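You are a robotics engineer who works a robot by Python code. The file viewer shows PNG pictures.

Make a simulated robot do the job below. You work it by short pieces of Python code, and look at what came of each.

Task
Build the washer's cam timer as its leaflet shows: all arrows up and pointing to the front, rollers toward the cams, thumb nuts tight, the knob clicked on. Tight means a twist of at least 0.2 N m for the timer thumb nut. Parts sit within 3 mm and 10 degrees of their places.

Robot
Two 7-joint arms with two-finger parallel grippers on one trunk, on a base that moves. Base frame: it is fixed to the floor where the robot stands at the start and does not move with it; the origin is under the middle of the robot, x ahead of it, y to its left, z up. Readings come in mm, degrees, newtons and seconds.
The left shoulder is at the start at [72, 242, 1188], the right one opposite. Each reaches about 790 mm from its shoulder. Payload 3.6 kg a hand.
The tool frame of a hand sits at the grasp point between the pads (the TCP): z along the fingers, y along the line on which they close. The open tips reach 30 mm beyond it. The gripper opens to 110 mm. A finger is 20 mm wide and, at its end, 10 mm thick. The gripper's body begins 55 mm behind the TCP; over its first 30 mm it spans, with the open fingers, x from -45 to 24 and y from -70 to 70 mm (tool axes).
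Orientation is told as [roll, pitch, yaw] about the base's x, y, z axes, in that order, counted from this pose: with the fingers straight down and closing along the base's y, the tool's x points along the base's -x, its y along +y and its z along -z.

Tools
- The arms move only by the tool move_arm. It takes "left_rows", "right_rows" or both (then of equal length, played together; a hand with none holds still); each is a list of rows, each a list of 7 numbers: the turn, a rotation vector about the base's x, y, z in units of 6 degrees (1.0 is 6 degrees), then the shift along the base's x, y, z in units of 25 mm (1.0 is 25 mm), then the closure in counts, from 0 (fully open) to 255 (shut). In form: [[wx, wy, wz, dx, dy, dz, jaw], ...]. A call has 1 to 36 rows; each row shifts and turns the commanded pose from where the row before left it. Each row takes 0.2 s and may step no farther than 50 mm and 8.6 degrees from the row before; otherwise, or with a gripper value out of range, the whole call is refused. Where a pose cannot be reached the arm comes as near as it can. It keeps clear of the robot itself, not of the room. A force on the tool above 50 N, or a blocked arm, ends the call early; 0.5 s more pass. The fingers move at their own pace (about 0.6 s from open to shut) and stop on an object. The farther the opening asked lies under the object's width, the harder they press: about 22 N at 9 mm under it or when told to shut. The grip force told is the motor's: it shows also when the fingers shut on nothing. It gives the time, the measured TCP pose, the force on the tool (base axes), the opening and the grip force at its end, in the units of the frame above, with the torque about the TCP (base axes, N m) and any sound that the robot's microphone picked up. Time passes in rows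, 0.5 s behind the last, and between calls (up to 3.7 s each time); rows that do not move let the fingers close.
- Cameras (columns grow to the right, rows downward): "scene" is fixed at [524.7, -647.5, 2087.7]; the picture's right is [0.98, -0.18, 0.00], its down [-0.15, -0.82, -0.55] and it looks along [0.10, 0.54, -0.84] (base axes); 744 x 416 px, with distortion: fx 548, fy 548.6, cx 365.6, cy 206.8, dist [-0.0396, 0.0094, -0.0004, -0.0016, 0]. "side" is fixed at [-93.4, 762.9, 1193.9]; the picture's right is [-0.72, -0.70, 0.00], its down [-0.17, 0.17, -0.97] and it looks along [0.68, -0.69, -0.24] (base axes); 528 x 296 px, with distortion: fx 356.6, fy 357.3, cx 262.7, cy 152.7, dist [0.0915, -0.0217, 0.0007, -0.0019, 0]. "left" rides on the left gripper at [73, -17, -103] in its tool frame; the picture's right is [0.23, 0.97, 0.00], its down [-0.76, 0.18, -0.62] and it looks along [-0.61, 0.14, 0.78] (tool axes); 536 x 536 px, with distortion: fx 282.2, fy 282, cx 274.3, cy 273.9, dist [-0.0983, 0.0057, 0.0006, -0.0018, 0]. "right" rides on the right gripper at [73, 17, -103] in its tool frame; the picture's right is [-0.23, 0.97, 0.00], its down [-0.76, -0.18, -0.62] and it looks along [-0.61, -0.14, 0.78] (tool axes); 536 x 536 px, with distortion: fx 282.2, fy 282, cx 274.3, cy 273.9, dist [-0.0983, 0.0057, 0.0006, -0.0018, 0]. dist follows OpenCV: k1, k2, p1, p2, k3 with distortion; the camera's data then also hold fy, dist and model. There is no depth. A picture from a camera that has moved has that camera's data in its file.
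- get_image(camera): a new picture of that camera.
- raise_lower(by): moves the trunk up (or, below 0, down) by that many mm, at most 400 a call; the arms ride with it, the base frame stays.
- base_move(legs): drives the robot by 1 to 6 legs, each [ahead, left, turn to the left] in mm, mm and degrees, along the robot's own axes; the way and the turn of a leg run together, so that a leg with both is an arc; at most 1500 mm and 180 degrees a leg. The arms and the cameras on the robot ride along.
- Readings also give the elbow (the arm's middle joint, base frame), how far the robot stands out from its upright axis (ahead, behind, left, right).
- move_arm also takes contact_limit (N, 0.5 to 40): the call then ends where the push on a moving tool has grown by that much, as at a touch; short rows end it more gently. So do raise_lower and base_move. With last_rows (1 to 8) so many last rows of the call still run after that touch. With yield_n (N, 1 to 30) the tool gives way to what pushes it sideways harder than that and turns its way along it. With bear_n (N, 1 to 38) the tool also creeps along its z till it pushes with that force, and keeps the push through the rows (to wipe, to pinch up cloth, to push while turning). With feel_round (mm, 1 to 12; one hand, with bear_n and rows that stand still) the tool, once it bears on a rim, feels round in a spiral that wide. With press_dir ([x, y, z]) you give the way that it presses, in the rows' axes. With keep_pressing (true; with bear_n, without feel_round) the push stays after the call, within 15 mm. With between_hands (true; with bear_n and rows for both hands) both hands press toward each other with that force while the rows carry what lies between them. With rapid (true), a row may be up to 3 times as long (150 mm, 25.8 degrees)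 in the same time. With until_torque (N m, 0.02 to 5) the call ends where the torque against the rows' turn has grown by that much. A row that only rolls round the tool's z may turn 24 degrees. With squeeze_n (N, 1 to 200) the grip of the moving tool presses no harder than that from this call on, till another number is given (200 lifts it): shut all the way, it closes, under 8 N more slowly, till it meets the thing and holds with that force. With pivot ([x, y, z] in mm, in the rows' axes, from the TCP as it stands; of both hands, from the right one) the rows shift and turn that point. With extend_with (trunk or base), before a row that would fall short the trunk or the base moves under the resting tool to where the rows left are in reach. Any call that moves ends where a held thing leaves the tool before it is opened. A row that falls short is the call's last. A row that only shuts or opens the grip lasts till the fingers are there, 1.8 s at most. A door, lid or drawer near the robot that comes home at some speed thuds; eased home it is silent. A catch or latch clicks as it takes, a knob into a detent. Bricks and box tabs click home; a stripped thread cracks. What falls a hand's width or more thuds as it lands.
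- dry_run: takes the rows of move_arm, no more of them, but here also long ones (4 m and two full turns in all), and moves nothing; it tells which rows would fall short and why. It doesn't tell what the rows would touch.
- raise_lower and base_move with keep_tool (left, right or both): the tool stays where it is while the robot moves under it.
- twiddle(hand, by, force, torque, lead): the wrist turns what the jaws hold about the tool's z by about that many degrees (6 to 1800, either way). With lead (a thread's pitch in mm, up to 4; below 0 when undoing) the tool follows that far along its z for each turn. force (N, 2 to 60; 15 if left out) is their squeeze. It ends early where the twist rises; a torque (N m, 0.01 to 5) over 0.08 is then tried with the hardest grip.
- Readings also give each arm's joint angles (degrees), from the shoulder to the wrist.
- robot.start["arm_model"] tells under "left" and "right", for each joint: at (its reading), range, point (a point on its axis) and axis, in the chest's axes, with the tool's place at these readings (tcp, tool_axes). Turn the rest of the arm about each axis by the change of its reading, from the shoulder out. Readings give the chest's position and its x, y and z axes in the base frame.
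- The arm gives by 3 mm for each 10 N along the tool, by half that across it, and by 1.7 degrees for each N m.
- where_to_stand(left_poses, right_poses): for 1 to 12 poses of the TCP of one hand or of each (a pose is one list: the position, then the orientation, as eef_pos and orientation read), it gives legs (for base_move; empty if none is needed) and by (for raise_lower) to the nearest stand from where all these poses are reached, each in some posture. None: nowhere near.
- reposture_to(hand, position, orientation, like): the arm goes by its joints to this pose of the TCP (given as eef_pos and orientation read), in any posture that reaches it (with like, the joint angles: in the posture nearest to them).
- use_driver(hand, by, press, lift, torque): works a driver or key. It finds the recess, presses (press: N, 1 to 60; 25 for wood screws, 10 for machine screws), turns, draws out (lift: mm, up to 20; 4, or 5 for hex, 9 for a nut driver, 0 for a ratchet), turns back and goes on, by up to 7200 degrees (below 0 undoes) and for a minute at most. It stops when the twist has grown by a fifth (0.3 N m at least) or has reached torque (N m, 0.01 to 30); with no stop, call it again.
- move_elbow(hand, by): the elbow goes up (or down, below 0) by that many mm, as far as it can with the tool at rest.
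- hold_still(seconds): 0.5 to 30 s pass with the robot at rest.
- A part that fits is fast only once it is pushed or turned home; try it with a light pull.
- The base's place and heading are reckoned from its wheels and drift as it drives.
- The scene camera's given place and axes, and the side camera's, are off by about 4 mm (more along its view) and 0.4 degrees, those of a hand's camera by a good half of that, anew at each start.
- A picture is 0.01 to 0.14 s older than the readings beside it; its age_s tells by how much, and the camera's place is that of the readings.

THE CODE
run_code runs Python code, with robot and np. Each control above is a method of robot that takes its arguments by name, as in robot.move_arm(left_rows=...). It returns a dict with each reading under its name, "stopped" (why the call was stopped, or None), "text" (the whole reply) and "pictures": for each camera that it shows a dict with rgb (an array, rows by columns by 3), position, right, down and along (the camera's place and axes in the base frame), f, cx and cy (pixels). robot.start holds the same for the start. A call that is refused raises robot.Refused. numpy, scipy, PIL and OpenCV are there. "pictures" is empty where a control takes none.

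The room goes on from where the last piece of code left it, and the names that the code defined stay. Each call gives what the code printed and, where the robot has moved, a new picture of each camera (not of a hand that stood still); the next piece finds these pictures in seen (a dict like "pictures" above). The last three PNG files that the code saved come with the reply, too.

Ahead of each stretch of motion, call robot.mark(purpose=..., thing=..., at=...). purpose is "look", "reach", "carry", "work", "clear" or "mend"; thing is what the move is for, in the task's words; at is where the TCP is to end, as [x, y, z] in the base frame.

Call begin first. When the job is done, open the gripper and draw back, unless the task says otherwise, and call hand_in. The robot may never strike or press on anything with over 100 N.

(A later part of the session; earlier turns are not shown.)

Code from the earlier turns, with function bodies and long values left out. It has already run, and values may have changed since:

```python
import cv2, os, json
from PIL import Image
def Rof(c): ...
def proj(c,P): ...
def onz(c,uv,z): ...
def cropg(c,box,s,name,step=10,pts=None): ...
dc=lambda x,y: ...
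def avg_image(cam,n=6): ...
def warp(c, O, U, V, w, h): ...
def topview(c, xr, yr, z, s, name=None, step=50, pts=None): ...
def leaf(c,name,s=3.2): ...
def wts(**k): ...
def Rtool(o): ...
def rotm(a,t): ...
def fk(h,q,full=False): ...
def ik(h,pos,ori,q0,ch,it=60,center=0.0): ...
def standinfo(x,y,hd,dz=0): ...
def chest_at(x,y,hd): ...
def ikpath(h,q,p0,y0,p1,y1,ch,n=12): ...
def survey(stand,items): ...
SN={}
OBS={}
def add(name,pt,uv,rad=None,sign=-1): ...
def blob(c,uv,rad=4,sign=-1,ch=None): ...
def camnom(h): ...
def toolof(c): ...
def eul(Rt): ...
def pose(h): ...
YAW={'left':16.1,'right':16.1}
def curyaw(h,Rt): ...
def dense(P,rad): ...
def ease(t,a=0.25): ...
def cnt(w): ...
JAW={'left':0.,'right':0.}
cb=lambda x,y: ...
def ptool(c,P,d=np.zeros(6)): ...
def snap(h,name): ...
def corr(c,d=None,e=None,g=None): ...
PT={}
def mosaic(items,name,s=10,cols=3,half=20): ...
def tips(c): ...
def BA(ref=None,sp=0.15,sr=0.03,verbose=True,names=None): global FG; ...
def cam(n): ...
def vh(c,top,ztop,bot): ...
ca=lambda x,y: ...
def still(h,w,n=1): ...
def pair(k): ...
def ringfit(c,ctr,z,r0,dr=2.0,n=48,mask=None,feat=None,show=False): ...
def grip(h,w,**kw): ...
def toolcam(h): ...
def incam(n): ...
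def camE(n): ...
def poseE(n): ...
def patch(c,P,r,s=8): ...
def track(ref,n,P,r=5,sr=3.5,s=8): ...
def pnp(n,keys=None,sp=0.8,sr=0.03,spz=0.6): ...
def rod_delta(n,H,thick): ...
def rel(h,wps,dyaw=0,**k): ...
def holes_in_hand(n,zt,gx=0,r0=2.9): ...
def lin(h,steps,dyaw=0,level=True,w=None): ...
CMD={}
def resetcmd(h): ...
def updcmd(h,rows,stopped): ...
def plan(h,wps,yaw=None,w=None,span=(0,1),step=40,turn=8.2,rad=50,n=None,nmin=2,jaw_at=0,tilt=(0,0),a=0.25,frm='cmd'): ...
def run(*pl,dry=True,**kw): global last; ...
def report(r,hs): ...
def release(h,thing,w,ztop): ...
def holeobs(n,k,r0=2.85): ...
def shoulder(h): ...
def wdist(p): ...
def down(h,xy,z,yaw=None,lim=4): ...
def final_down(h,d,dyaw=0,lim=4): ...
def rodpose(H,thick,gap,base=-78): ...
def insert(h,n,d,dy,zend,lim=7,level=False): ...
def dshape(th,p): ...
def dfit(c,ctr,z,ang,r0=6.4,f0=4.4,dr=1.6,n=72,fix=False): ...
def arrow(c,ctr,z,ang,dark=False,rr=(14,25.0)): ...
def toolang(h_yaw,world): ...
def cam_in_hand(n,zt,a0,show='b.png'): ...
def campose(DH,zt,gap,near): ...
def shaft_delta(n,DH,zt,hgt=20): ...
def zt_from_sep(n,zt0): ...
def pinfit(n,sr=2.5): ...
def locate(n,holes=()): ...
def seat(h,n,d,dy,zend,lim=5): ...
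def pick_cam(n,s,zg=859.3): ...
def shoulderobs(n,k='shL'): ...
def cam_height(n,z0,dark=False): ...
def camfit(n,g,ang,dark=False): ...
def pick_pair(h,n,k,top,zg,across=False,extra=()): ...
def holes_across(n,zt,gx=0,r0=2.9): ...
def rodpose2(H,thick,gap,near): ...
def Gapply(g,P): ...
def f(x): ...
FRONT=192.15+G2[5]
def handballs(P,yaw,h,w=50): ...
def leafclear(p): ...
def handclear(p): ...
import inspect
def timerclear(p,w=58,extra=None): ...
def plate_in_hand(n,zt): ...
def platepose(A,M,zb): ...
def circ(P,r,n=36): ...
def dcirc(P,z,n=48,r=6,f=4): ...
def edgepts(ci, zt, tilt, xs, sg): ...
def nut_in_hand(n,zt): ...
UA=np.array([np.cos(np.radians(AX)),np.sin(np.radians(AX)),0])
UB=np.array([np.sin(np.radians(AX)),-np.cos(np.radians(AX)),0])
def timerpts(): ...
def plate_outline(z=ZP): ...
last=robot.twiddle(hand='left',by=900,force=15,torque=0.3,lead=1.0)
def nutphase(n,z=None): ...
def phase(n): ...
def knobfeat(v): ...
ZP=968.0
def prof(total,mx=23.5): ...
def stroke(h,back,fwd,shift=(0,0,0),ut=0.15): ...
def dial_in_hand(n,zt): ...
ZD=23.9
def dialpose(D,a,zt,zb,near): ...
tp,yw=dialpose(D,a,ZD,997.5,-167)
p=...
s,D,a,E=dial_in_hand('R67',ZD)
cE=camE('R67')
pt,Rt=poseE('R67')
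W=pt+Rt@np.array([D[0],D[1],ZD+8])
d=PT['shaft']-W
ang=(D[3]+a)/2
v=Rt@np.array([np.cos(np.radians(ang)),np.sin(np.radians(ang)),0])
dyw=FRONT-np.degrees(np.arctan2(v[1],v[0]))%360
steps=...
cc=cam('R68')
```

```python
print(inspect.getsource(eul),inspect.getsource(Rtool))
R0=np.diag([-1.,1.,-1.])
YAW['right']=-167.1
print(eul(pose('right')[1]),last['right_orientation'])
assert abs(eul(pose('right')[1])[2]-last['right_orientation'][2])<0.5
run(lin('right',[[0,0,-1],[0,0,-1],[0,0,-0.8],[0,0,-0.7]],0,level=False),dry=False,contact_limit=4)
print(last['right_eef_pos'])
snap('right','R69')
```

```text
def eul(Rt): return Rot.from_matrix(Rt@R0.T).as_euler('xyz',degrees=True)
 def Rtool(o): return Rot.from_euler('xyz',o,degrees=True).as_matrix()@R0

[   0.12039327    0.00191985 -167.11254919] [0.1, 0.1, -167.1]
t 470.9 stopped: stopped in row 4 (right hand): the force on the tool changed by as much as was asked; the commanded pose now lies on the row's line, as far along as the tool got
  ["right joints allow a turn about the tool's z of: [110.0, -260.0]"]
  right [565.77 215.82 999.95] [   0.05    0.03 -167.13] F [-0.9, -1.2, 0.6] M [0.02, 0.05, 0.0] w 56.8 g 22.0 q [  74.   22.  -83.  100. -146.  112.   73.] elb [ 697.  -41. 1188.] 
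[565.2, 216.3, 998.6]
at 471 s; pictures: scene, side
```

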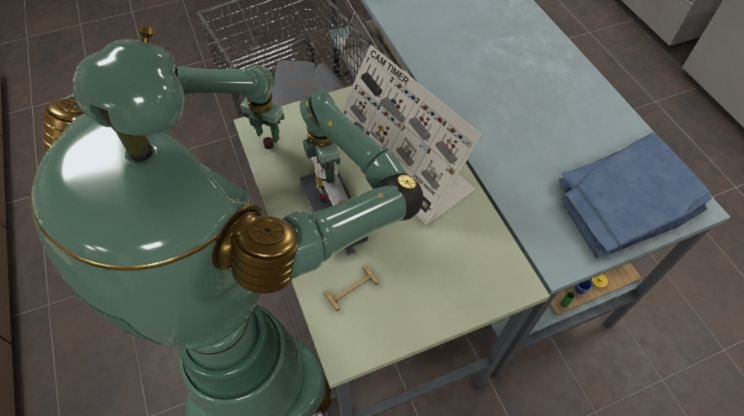

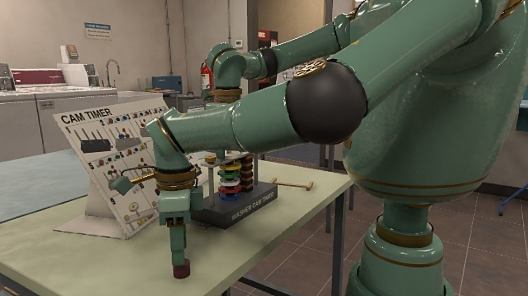

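```python
resetcmd('right');p0=CMD['right'][0];JAW['right']=cnt(72)
p=plan('right',[[p0[0],p0[1],1052],[690,20,1055],[740,-70,1040]],rad=35,step=45)
print(p['n'],wdist(p),leafclear(p),handclear(p),timerclear(p,72));print(np.c_[p['P'],p['Y']].round(0))
p['rows']=still('right',72)+p['rows']
robot.mark(purpose='clear',thing='dial',at=[740,-70,1040])
run(p)
snap('left','L53');cc=cam('L53')
for z in (845,846.5,848):
    s,e,E=ringfit(cc,[416.8,456.6],z,14,4.0,n=72,mask=lambda t:np.abs((t-234+180)%360-180)<110);print(z,s.round(2),e)
pt,Rt=poseE('L53');print(pt)
cropg(cc,(230,175,305,255),11,'/tmp/a.png',pts=E,step=5)
```

```text
12 (325, 432) 198 146 (array([  0,   7,  25,  28,  33,  54,  60,  67,  84, 110, 136, 153, 159]), 0)
[[ 566.  216. 1000. -167.]
 [ 566.  216. 1007. -167.]
 [ 566.  215. 1028. -167.]
 [ 578.  196. 1051. -167.]
 [ 601.  161. 1053. -167.]
 [ 623.  126. 1053. -167.]
 [ 645.   91. 1054. -167.]
 [ 668.   55. 1054. -167.]
 [ 689.   20. 1054. -167.]
 [ 710.  -16. 1049. -167.]
 [ 727.  -46. 1044. -167.]
 [ 737.  -64. 1041. -167.]
 [ 740.  -70. 1040. -167.]]
t 474.1 stopped: None
  ["right joints allow a turn about the tool's z of: [130.0, -210.0]"]
  right [ 739.26  -71.61 1039.26] [   0.02    0.03 -167.  ] F [0.1, -0.6, 0.2] M [0.02, 0.03, 0.02] w 72.0 g 0.0 q [  70.   84.  -77.  125. -129.   99.   44.] elb [ 696. -354. 1273.] 
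  err vs cmd [-0.74 -1.61 -0.74] [-0.02 -0.03  0.13]
845 [414.41 457.19  14.33] 0.10772546259454252
846.5 [414.75 457.91  14.19] 0.1084812407742346
848 [415.09 458.62  14.03] 0.1001525660091982
[417.44478147 456.47942013 885.27925794]
at 474 s; pictures: scene, right, side, a.png
```

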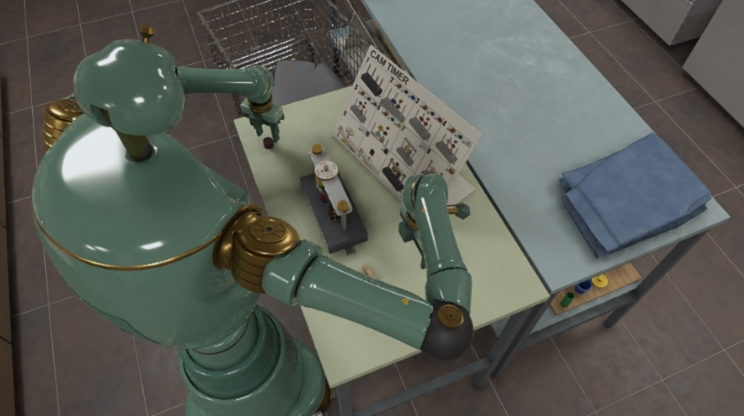

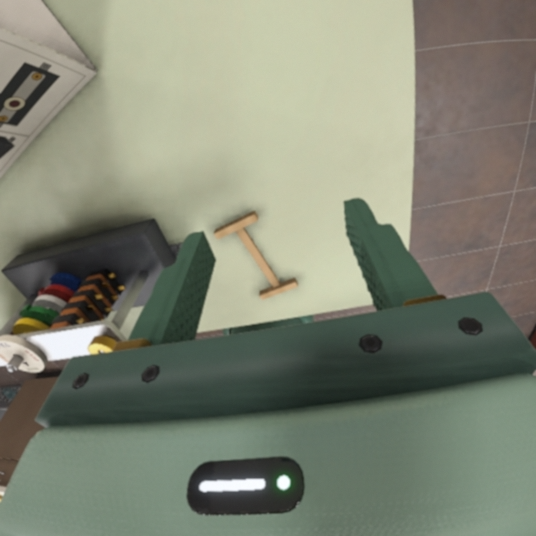

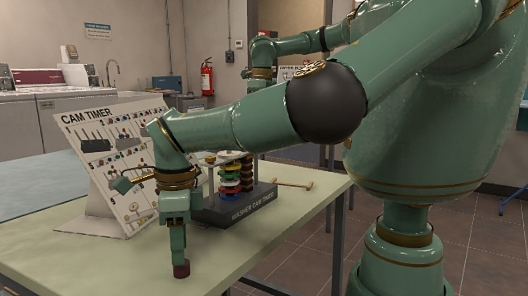

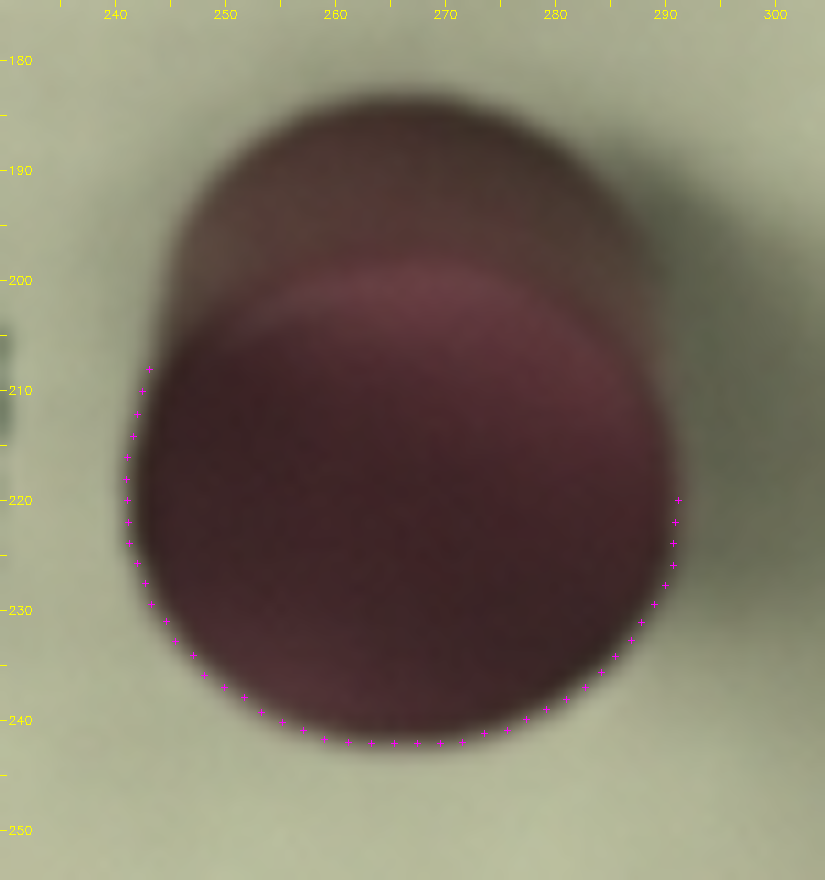

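```python
sb,eb,Eb=ringfit(cc,[414.6,457.6],819.9,14,3.0,n=72,mask=lambda t:np.abs((t-54+180)%360-180)<75);print('bottom',sb.round(2),eb)
kx,ky=(sb[0]+414.6)/2,(sb[1]+457.5)/2
robot.mark(purpose='reach',thing='knob',at=[float(kx),float(ky),859])
final_down('left',[kx-pt[0],ky-pt[1],859-pt[2]],0)
z=pose('left')[0][2]
assert last['stopped'] is None and 857<z<861.5
grip('left',10)
snap('left','L54')
def knob_in_hand(n,zt):
    ci=incam(n);s,e,E=ringfit(ci,[0,0],zt,14,3.0,n=96,mask=lambda t:np.abs(t-180)<62);print('top',s.round(2),round(e,2))
    s2,e2,E2=ringfit(ci,[0,0],zt+26,14,3.0,n=96,mask=lambda t:np.abs((t+180)%360-180)<50);print('bot',s2.round(2),round(e2,2))
    return s,s2,np.r_[E,E2]
ZK=(z+pose('left')[0][2]+859)/3-845.7
s,s2,E=knob_in_hand('L54',ZK);print(ZK)
cropg(cam('L54'),(210,180,340,300),8,'/tmp/a.png',pts=E)
```

```text
bottom [413.7  455.66  14.66] 0.07620518271557764
t 476.0 stopped: None
  ["left joints allow a turn about the tool's z of: [70.0, -270.0]"]
  left [413.28 457.68 859.5 ] [   0.02    0.08 -125.62] F [0.3, -0.1, 0.1] M [0.0, -0.02, 0.01] w 45.5 g 0.1 q [  59.   33.  -78.   76.   90.  -90. -102.] elb [ 139.  418. 1134.] 
  err vs cmd [-0.78  0.91  0.08] [ 0.07 -0.01 -0.08]
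t 476.6 stopped: None
  ["left joints allow a turn about the tool's z of: [70.0, -270.0]"]
  left [412.86 457.43 859.27] [   0.07   -0.04 -125.58] F [-0.3, 0.7, 0.1] M [0.03, -0.01, -0.01] w 28.8 g 22.1 q [  59.   33.  -78.   76.   90.  -90. -102.] elb [ 138.  413. 1135.] [-0.03, 0.14, 0.6]
  err vs cmd [-0.93  0.35 -0.17] [-0.08  0.02 -0.02]
top [ 0.63 -0.49 14.24] 0.06
bot [-1.36 -0.1  14.43] 0.03
13.557958106615274
at 477 s; pictures: scene, left, side, a.png
```

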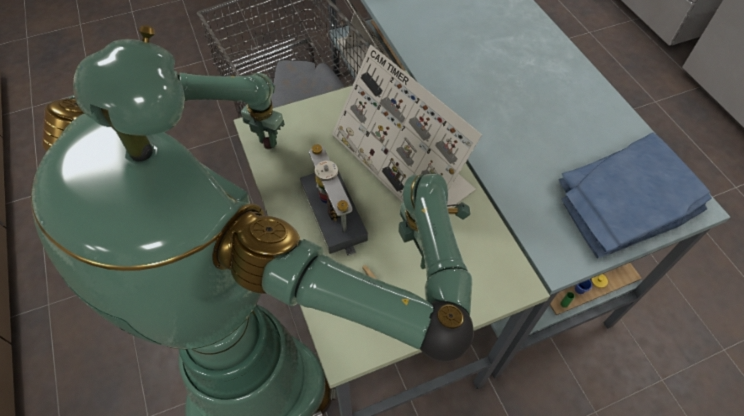

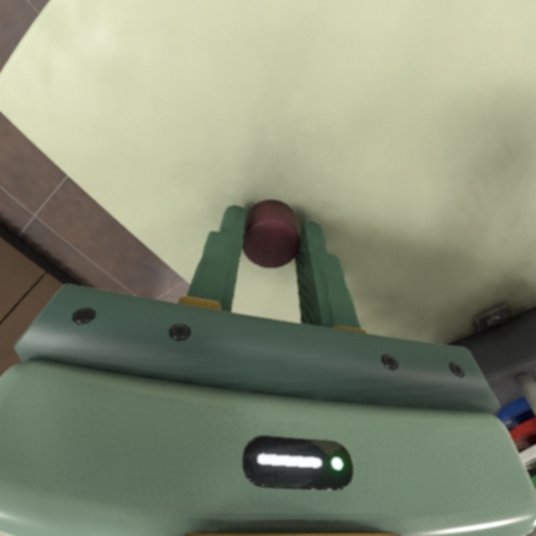

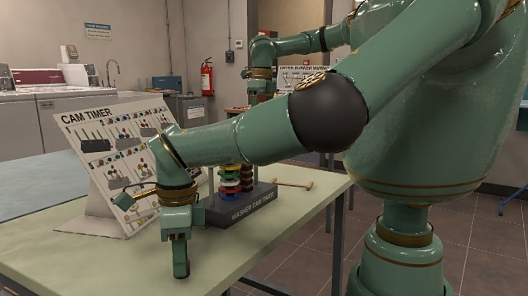

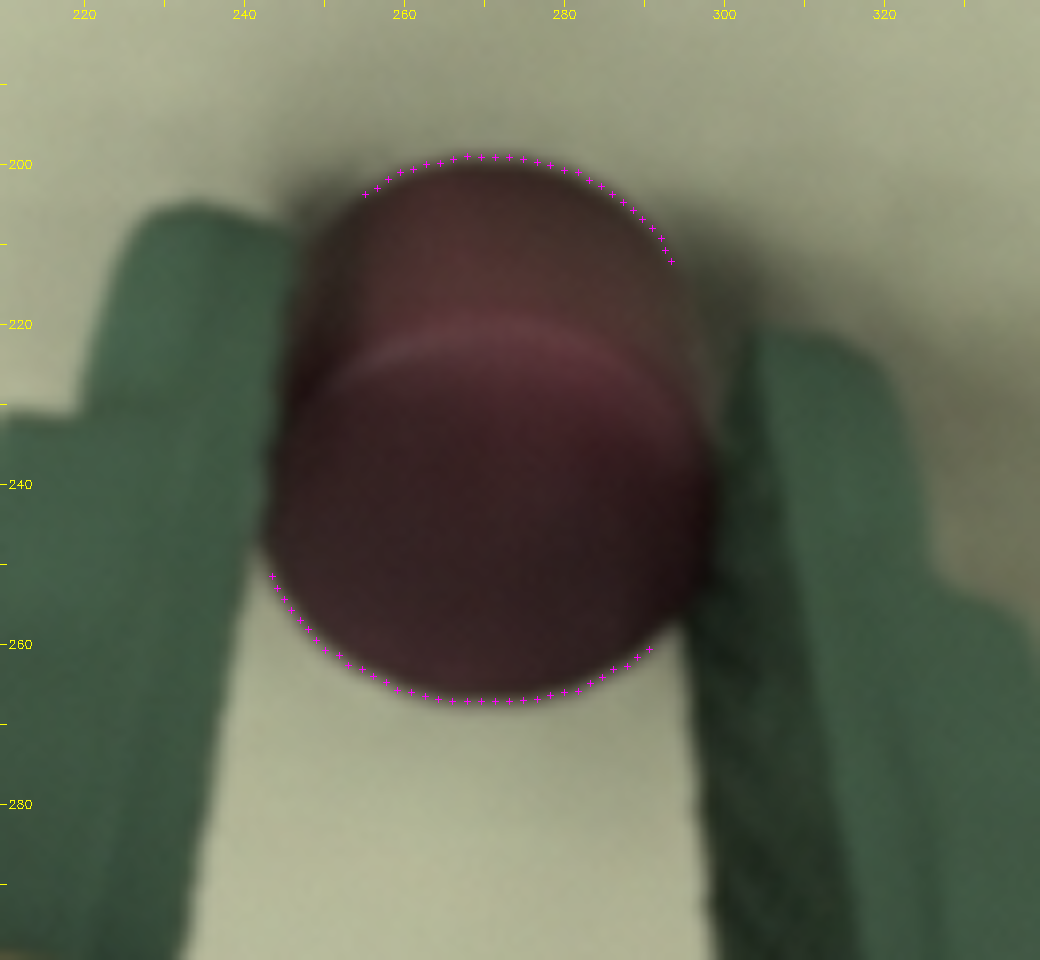

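```python
K=np.array([-1.5,0,39.6])
Rt=Rtool([0,0,-167]);tp=np.array([*PT['shaft'][:2],998])-Rt@K;print(tp)
YAW['left']=curyaw('left',pose('left')[1]);print(YAW)
p0=CMD['left'][0]
p=plan('left',[[p0[0],p0[1],925],[470,365,1045],[tp[0]-4,tp[1]+6,1062],tp],yaw=-167,rad=55,span=(0.1,0.9),step=42)
KP=np.array([[15*np.cos(t),15*np.sin(t),39.6] for t in np.linspace(0,6.28,16)])
_tp1=timerpts
def timerpts():
    o=_tp1().tolist()
    for k in ['studL','postR']:
        for t in np.linspace(0,6.28,12): o.append([PT[k][0]+10*np.cos(t),PT[k][1]+10*np.sin(t),978,4])
    for t in np.linspace(0,6.28,24): o.append([PT['shaft'][0]+25*np.cos(t),PT['shaft'][1]+25*np.sin(t),972,4])
    return np.array(o)
print(p['n'],wdist(p),leafclear(p),handclear(p),timerclear(p,29),timerclear(p,extra=KP))
assert leafclear(p)>50 and handclear(p)>50 and timerclear(p,29)[1]>10 and timerclear(p,extra=KP)[1]>6
robot.mark(purpose='carry',thing='knob',at=[float(tp[0]),float(tp[1]),1016])
run(p)
snap('left','L55');s,s2,E=knob_in_hand('L55',ZK)
cc=cam('L55')
cropg(cc,(110,130,536,300),3,'/tmp/a.png',pts=proj(cc,np.r_[plate_outline(ZP),[PT['shaft'],PT['studL'],PT['postR']]]))
mosaic([(cc,proj(cc,PT['studL'])[0],proj(cc,circ(PT['studL'],3,16))),(cc,np.minimum(proj(cc,PT['postR'])[0],515),proj(cc,circ(PT['postR'],3,16)))],'/tmp/b.png',s=12,half=20,cols=2)
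```

```text
[ 569.17703321  216.80762465 1037.6       ]
{'left': np.float64(-125.57924442563007), 'right': np.float64(-167.00051731342913)}
13 (446, 511) 163 185 (array([127, 126, 124, 118, 109, 102,  88,  69,  50,  43,  37,  28,  21,  17]), 17) (array([204, 203, 201, 194, 165, 132, 103,  76,  51,  33,  36,  20,  13,  10]), 10)
t 479.7 stopped: None
  ["left joints allow a turn about the tool's z of: [80.0, -310.0]"]
  left [ 569.63  216.6  1036.65] [   0.02    0.13 -166.97] F [-0.5, 0.1, 0.0] M [-0.02, 0.03, 0.03] w 28.8 g 22.2 q [  79.    1.  -84.   82.  112. -115.  -95.] elb [ 312.  351. 1212.] 
  err vs cmd [ 0.46 -0.21 -0.95] [ 0.01 -0.13  0.03]
top [ 0.53 -0.49 14.14] 0.06
bot [-1.68 -0.08 14.73] 0.07
at 480 s; pictures: scene, left, side, a.png, b.png
```

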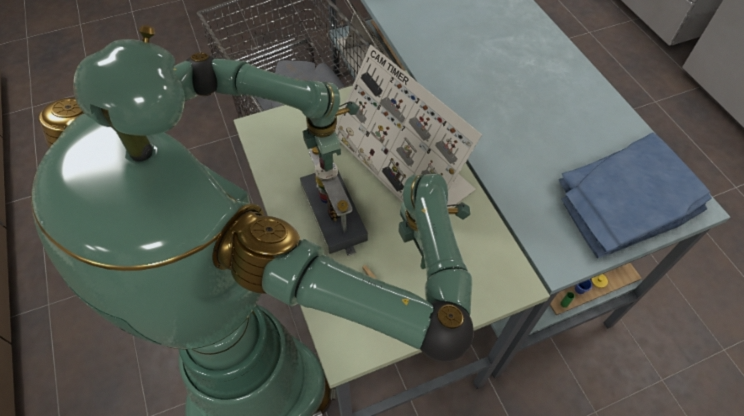

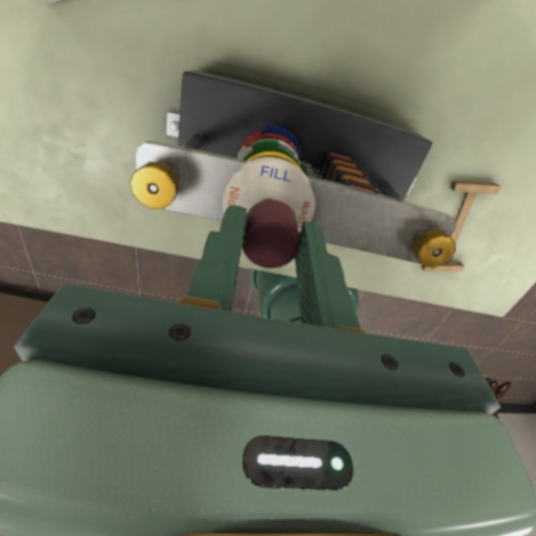

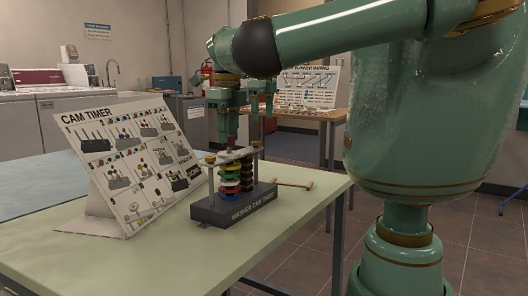

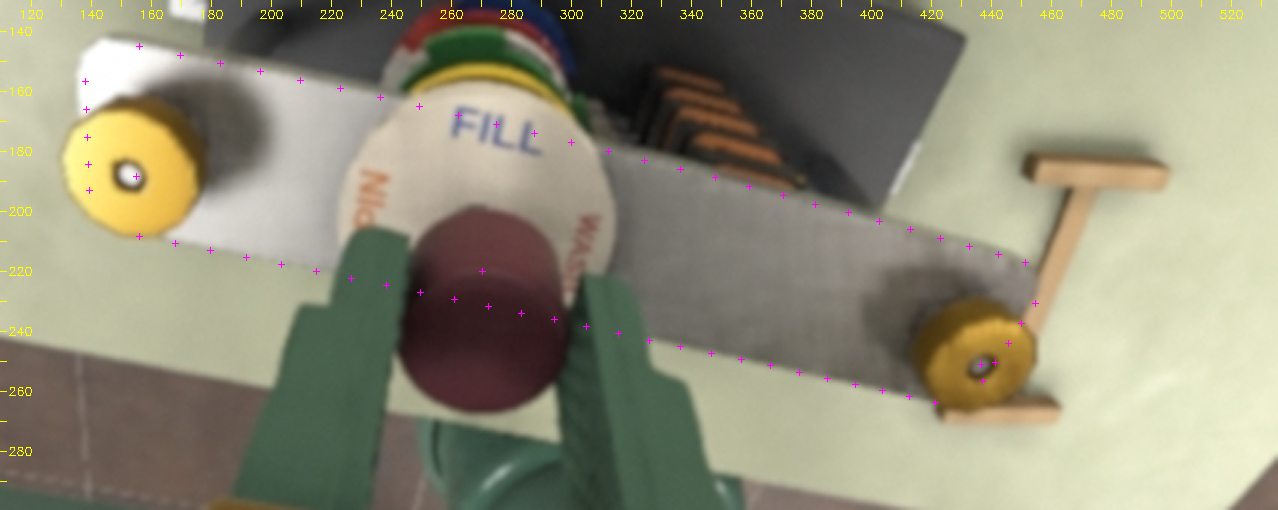

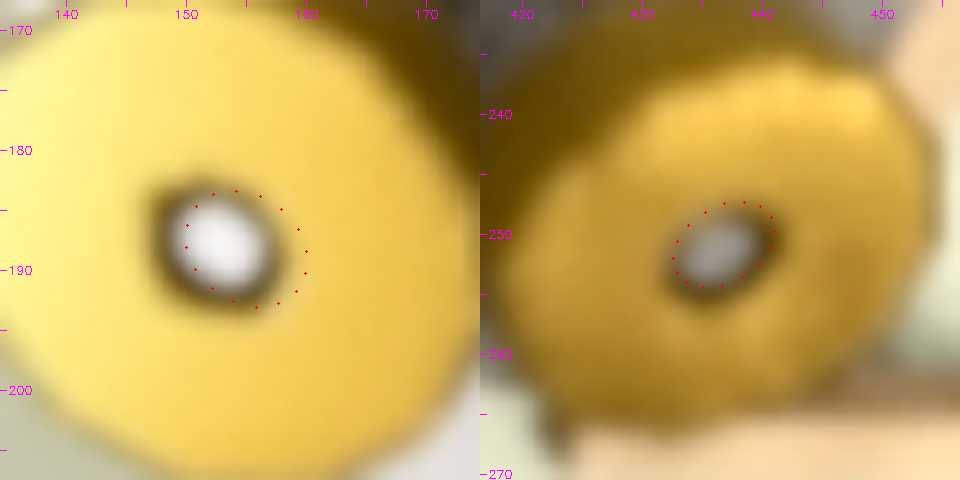

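```python
OBS[('L55','studL')]=np.array([152.7,188.1]);OBS[('L55','postR')]=np.array([436.5,251.7])
pnp('L55',sr=0.1)
pt,Rt=poseE('L55');K=np.array([-1.6,0,39.6])
d=PT['shaft']-(pt+Rt@K);print('delta',d.round(2),pt.round(2))
assert np.hypot(d[0],d[1])<2.5
steps=[[d[0],d[1],-1.5],[0,0,-2],[0,0,-2],[0,0,-2],[0,0,-2],[0,0,-2],[0,0,-2],[0,0,-2],[0,0,-2],[0,0,-1.5],[0,0,-1.5]]
print(np.sum(steps,0))
run(lin('left',steps,0,level=True),dry=False,contact_limit=6)
snap('left','L56');s,s2,E=knob_in_hand('L56',ZK)
print('knob bottom',pose('left')[0][2]-39.6,last['left_eef_pos'])
s_=robot.get_image(camera='side')['pictures']['side']
cropg(s_,(203,125,253,170),18,'/tmp/a.png',step=5)
```

```text
L55 E [ 0.07 -1.08 -0.83  0.01  0.    0.03] {'studL': [0.1, 0.0], 'postR': [-0.3, -0.5]}
delta [-0.52  1.3  -3.54] [ 569.71  215.52 1035.82]
[ -0.52143921   1.30231162 -20.5       ]
t 482.1 stopped: None
  ["left joints allow a turn about the tool's z of: [80.0, -310.0]"]
  left [ 570.14  217.75 1017.63] [  -0.11    0.03 -166.93] F [-0.6, -0.3, 1.3] M [-0.02, 0.08, 0.02] w 28.8 g 22.2 q [  77.    1.  -84.   81.  109. -114.  -97.] elb [ 311.  346. 1202.] 
  err vs cmd [ 1.37 -0.31  0.77] [ 0.12 -0.1   0.06]
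top [ 0.63 -0.48 14.23] 0.05
bot [-1.65 -0.   14.75] 0.05
knob bottom 978.02715008581 [569.2, 215.6, 1016.2]
at 482 s; pictures: scene, left, side, a.png
```

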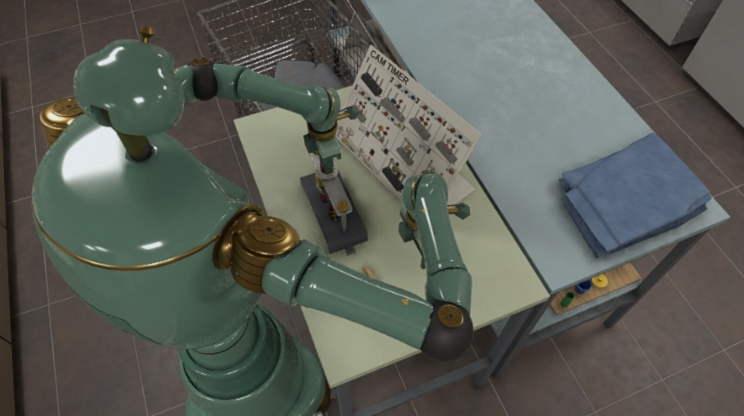

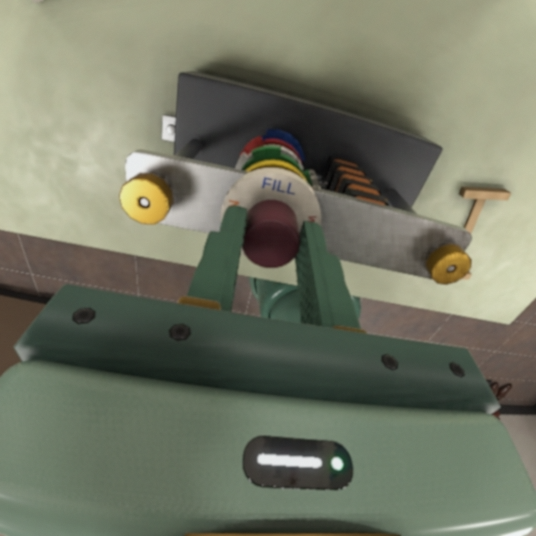

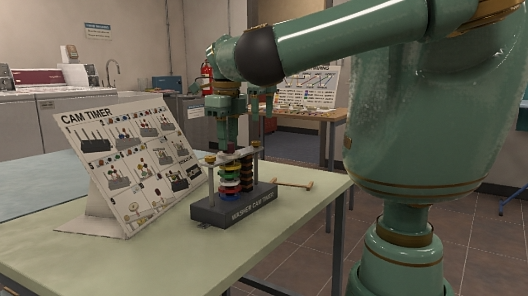

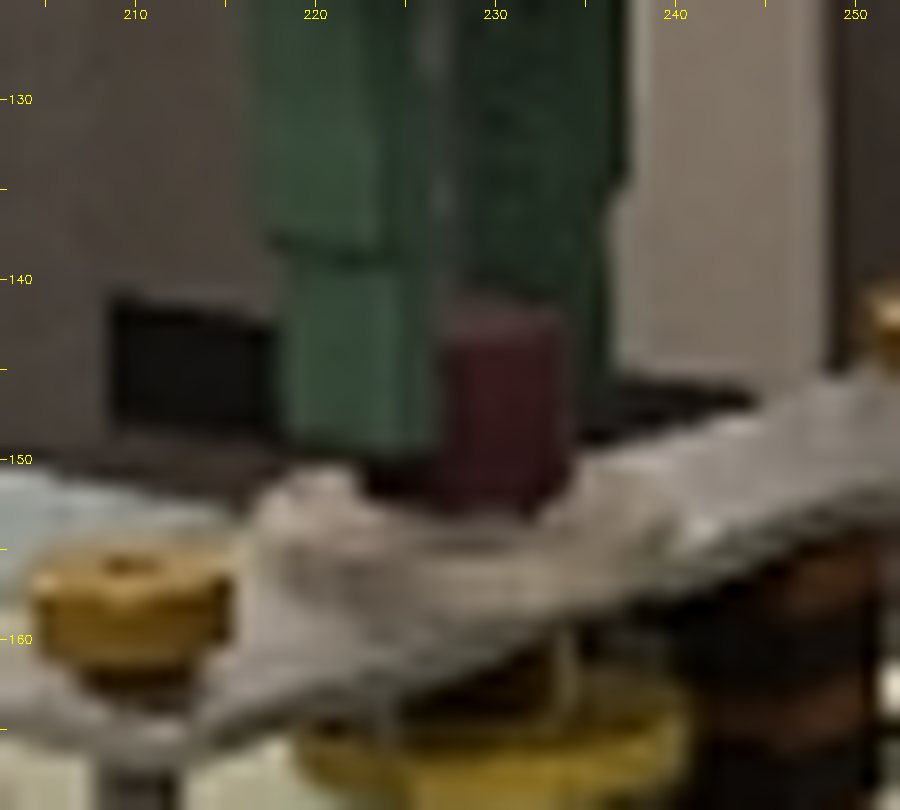

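```python
robot.mark(purpose='work',thing='knob',at=[569.3,216.8,1015])
run(lin('left',[[0,0,-1]]*7,0,level=False),dry=False,contact_limit=14)
print(last['text'][-420:])
snap('left','L57');s,s2,E=knob_in_hand('L57',ZK)
print('knob bottom',pose('left')[0][2]-39.6,last['left_eef_pos'])
s_=robot.get_image(camera='side')['pictures']['side']
cropg(s_,(203,125,253,170),18,'/tmp/a.png',step=5)
```

```text
t 484.2 stopped: stopped in row 7 (left hand): the force on the tool changed by as much as was asked; the commanded pose now lies on the row's line, as far along as the tool got
  ["left joints allow a turn about the tool's z of: [80.0, -310.0]", 'heard: snap']
  left [ 569.29  216.77 1016.12] [  -0.06    0.05 -166.94] F [-1.8, -0.6, 1.3] M [-0.03, 0.04, 0.02] w 28.4 g 21.9 q [  77.    1.  -84.   81.  109. -114.  -97.] elb [ 310.  346. 1198.] 
ot x, y, heading: [227.6, -51.4, 46.5]
stands out: [522.0, 303.0, 296.0, 616.0]
chest position: [247.7, -32.3, 1292.6]
chest axes: [[0.6861, 0.7242, -0.0695], [-0.726, 0.6877, 0.0001], [0.0479, 0.0503, 0.9976]]
heard: snap
stops so far: 1, the hardest at 68 N
stopped in row 7 (left hand): the force on the tool changed by as much as was asked; the commanded pose now lies on the row's line, as far along as the tool got
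top [ 0.53 -0.5  14.24] 0.08
bot [-1.49 -0.01 14.54] 0.04
knob bottom 976.5170771228292 [567.3, 214.7, 1016.3]
at 484 s; pictures: scene, side, a.png
```

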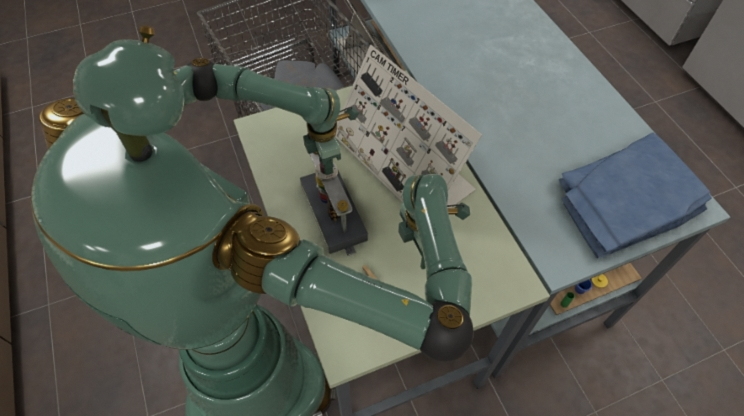

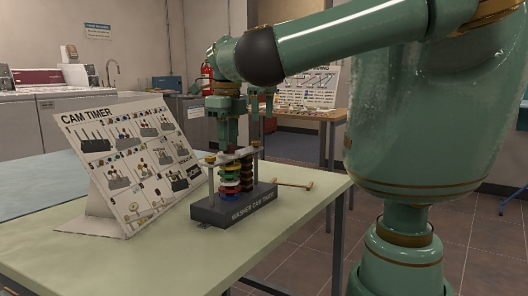

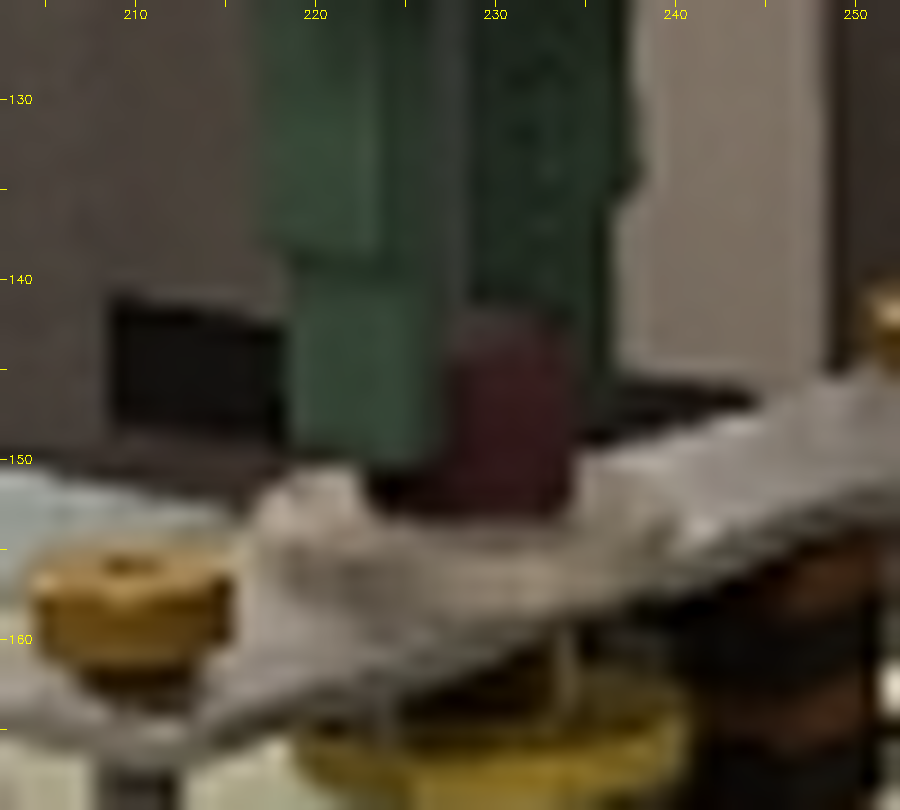

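```python
robot.mark(purpose='work',thing='knob',at=[569.3,216.8,1017.5])
run(lin('left',[[0,0,0.7],[0,0,0.7],[0,0,0.6],[0,0,0],[0,0,0]],0,level=False),dry=False)
print(last['left_eef_pos'],last.get('left_mean force'))
```

```text
t 485.3 stopped: None
  ["left joints allow a turn about the tool's z of: [80.0, -310.0]"]
  left [ 569.29  216.91 1016.14] [   0.02   -0.02 -166.94] F [-1.7, -2.3, -3.3] M [-0.04, 0.02, 0.05] w 28.4 g 22.1 q [  77.    1.  -84.   81.  109. -114.  -97.] elb [ 309.  348. 1200.] [-1.47, -2.47, -4.0]
  err vs cmd [-0.    0.14 -1.98] [-0.09  0.06  0.  ]
[567.3, 214.8, 1016.3] [-1.47, -2.47, -4.0]
at 485 s; pictures: scene, side
```

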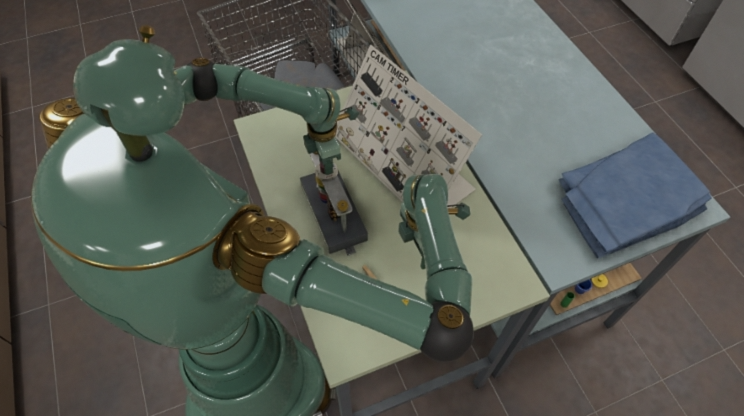

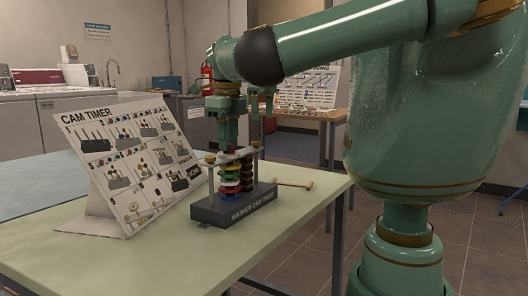

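```python
YAW['left']=-166.94
release('left','knob',60,1075)
snap('left','L58')
cropg(cam('L58'),(110,40,470,300),3,'/tmp/a.png')
```

```text
t 487.1 stopped: None
  ["left joints allow a turn about the tool's z of: [100.0, -310.0]"]
  left [ 569.97  217.88 1072.59] [  -0.14    0.05 -166.91] F [0.9, 0.0, 0.0] M [0.02, 0.0, 0.0] w 59.6 g 0.0 q [  84.    1.  -83.   83.  119. -118.  -93.] elb [ 317.  356. 1244.] 
  err vs cmd [ 0.68  1.11 -2.41] [0.08 0.02 0.03]
at 487 s; pictures: scene, left, side, a.png
```

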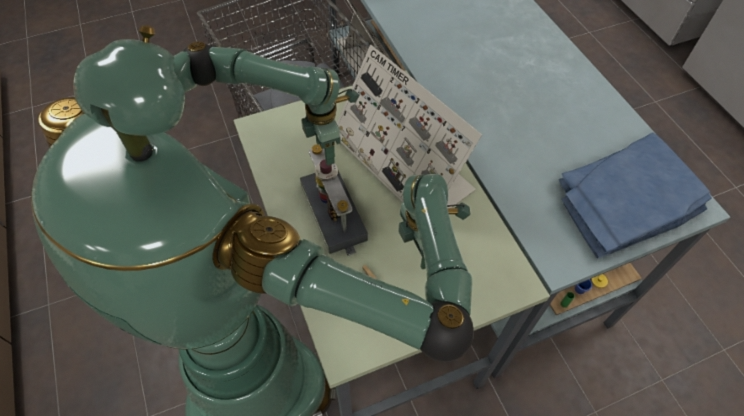

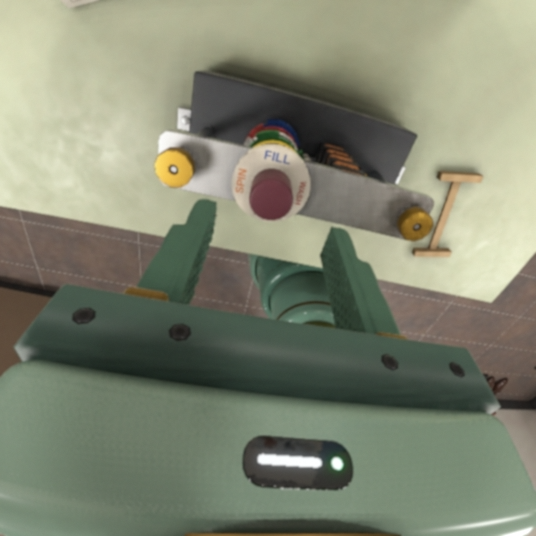

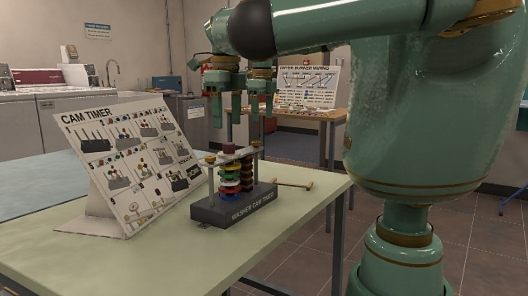

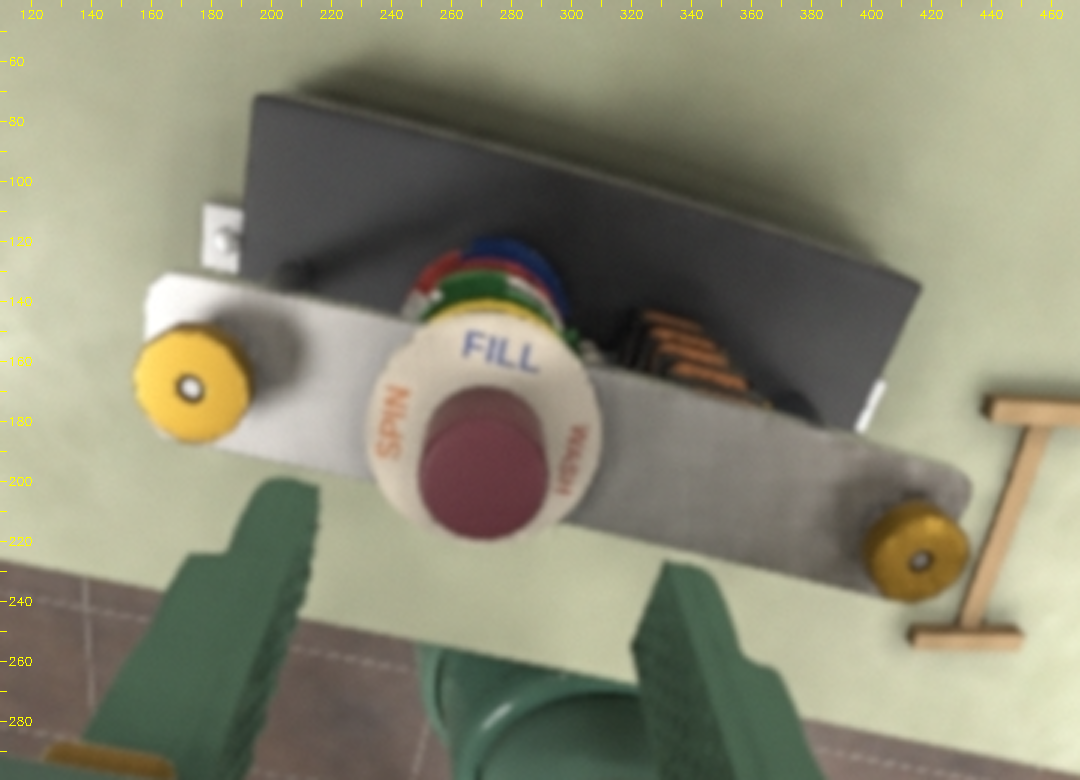

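```python
p=plan('left',[[450,360,1100]],step=45)
print(wdist(p),leafclear(p),timerclear(p,60)[1])
robot.mark(purpose='clear',thing='knob',at=[450,360,1100])
run(p)
s_=robot.get_image(camera='side')['pictures']['side'];sc=robot.get_image(camera='scene')['pictures']['scene']
cropg(s_,(180,130,290,235),9,'/tmp/a.png')
cropg(sc,(285,130,395,260),7,'/tmp/b.png')
OBS[('L58','studL')]=blob(cam('L58'),[173,169],3,sign=1);OBS[('L58','postR')]=blob(cam('L58'),[416.5,226.5],2,sign=1);pnp('L58',sr=0.1)
o=np.array([*PT['shaft'][:2],976])
im=warp(camE('L58'),o+UA*45+UB*45,-UA/8,-UB/8,720,720).copy()
cv2.line(im,(360,0),(360,720),(0,255,255),1);cv2.line(im,(0,360),(720,360),(0,255,255),1)
Image.fromarray(im).save('/tmp/c.png')
```

```text
(421, 489) 223 51
t 488.8 stopped: None
  ["left joints allow a turn about the tool's z of: [90.0, -320.0]"]
  left [ 448.17  359.67 1101.9 ] [   0.01    0.08 -166.94] F [0.2, 0.1, -0.3] M [0.01, -0.03, 0.02] w 59.6 g 0.0 q [  85.   32.  -79.  104.  126. -121. -102.] elb [ 172.  448. 1256.] 
  err vs cmd [-1.83 -0.33  1.9 ] [ 0.01 -0.08 -0.02]
L58 E [-0.02 -1.07  0.35 -0.04 -0.    0.01] {'studL': [0.0, 0.0], 'postR': [0.4, 0.2]}
at 489 s; pictures: scene, left, side, a.png, b.png, c.png
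```

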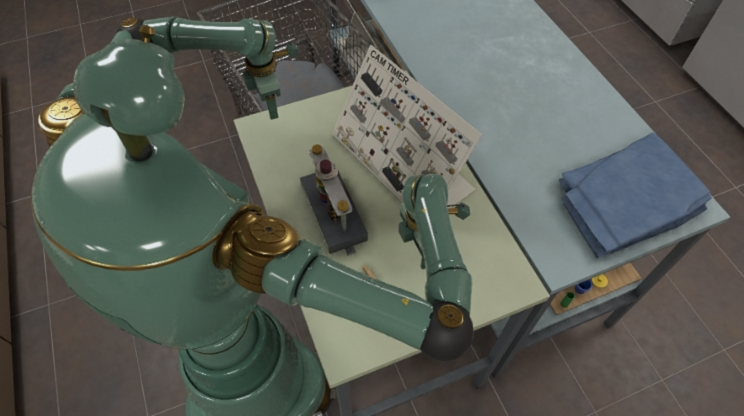

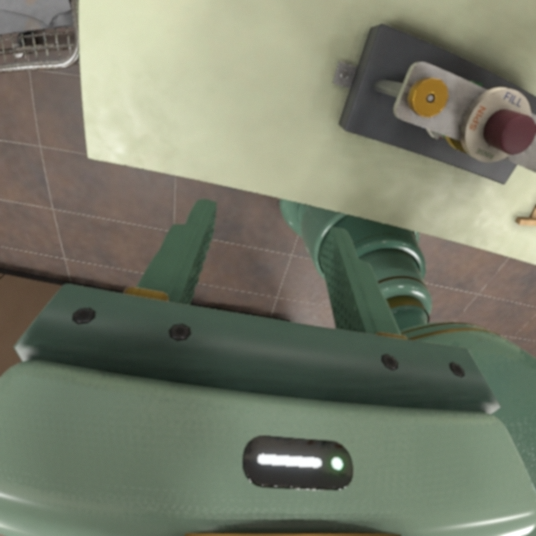

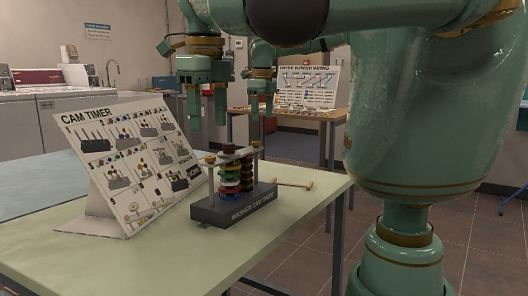

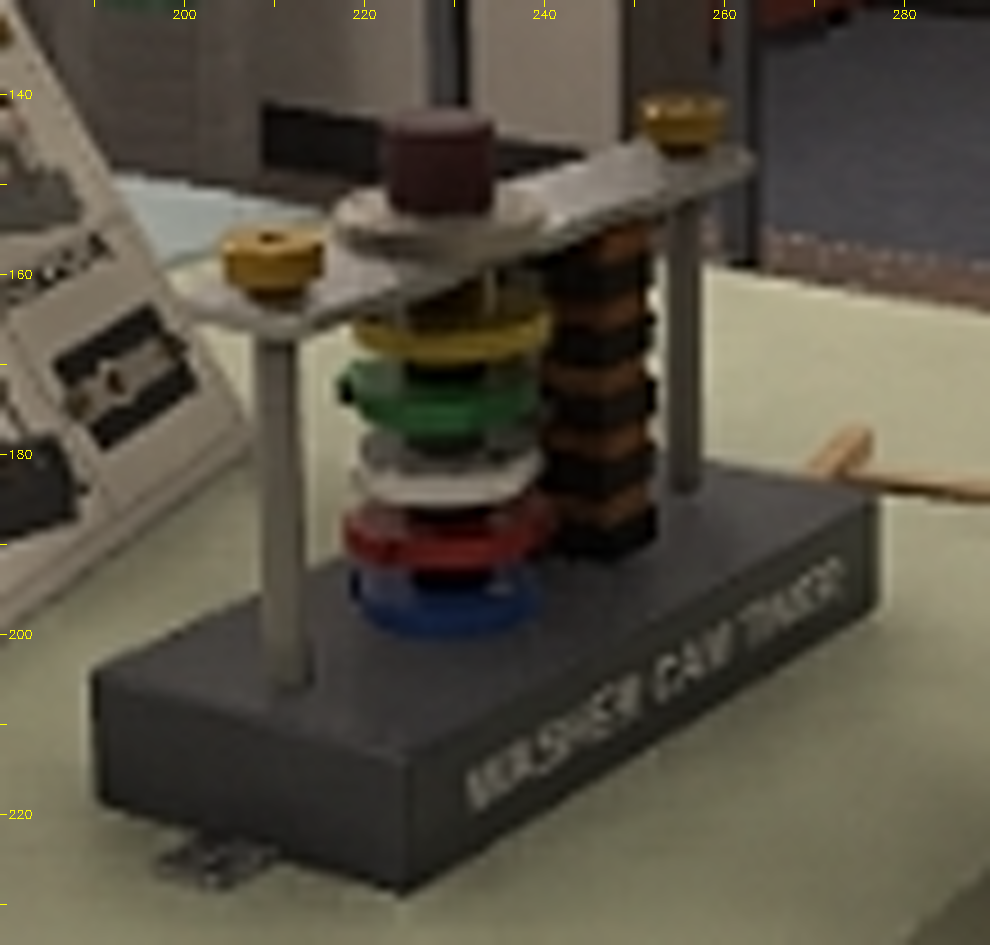

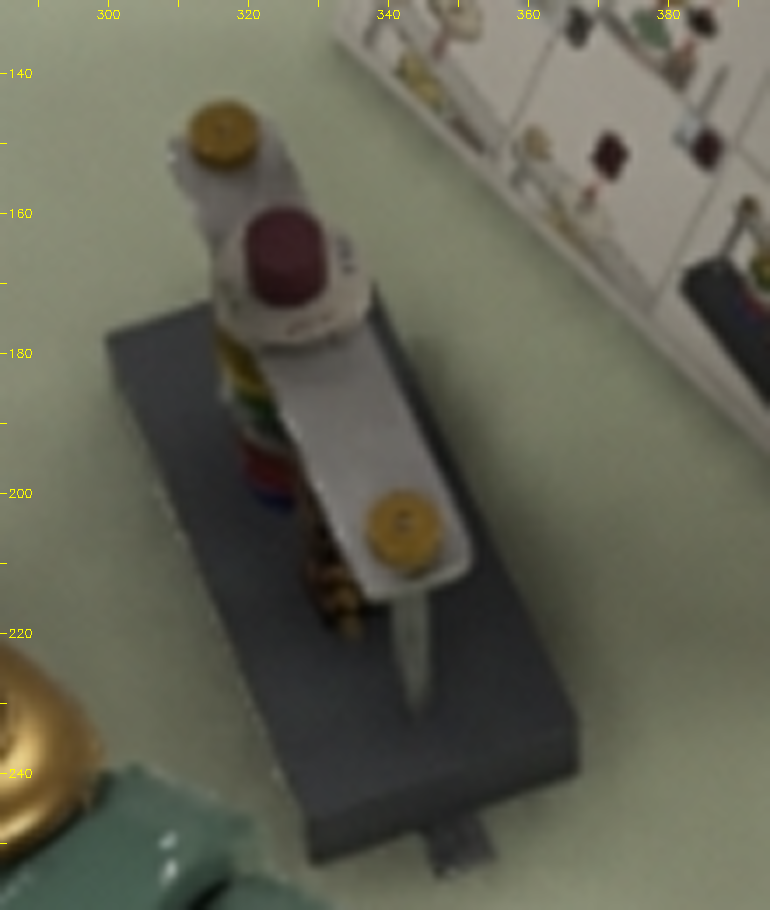

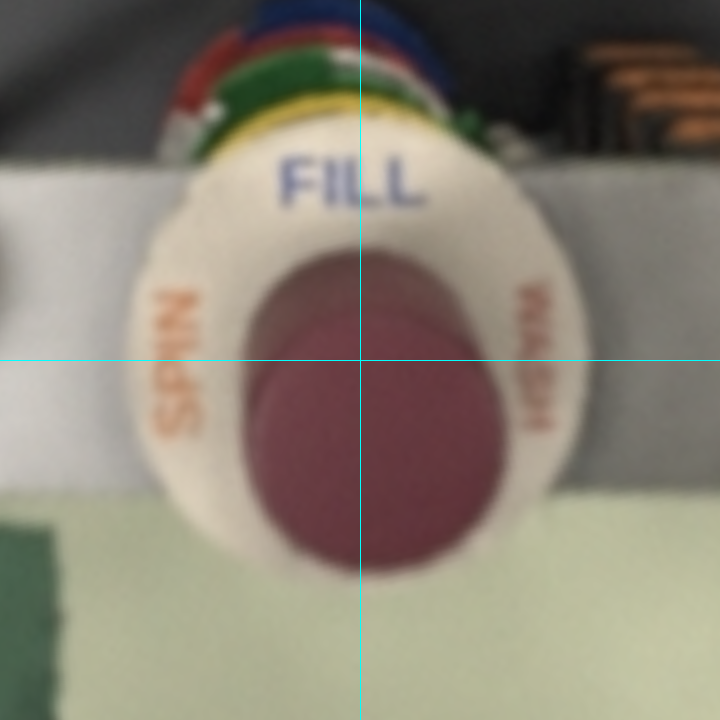

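Request:
hand_in()

```text
Handed in.
```

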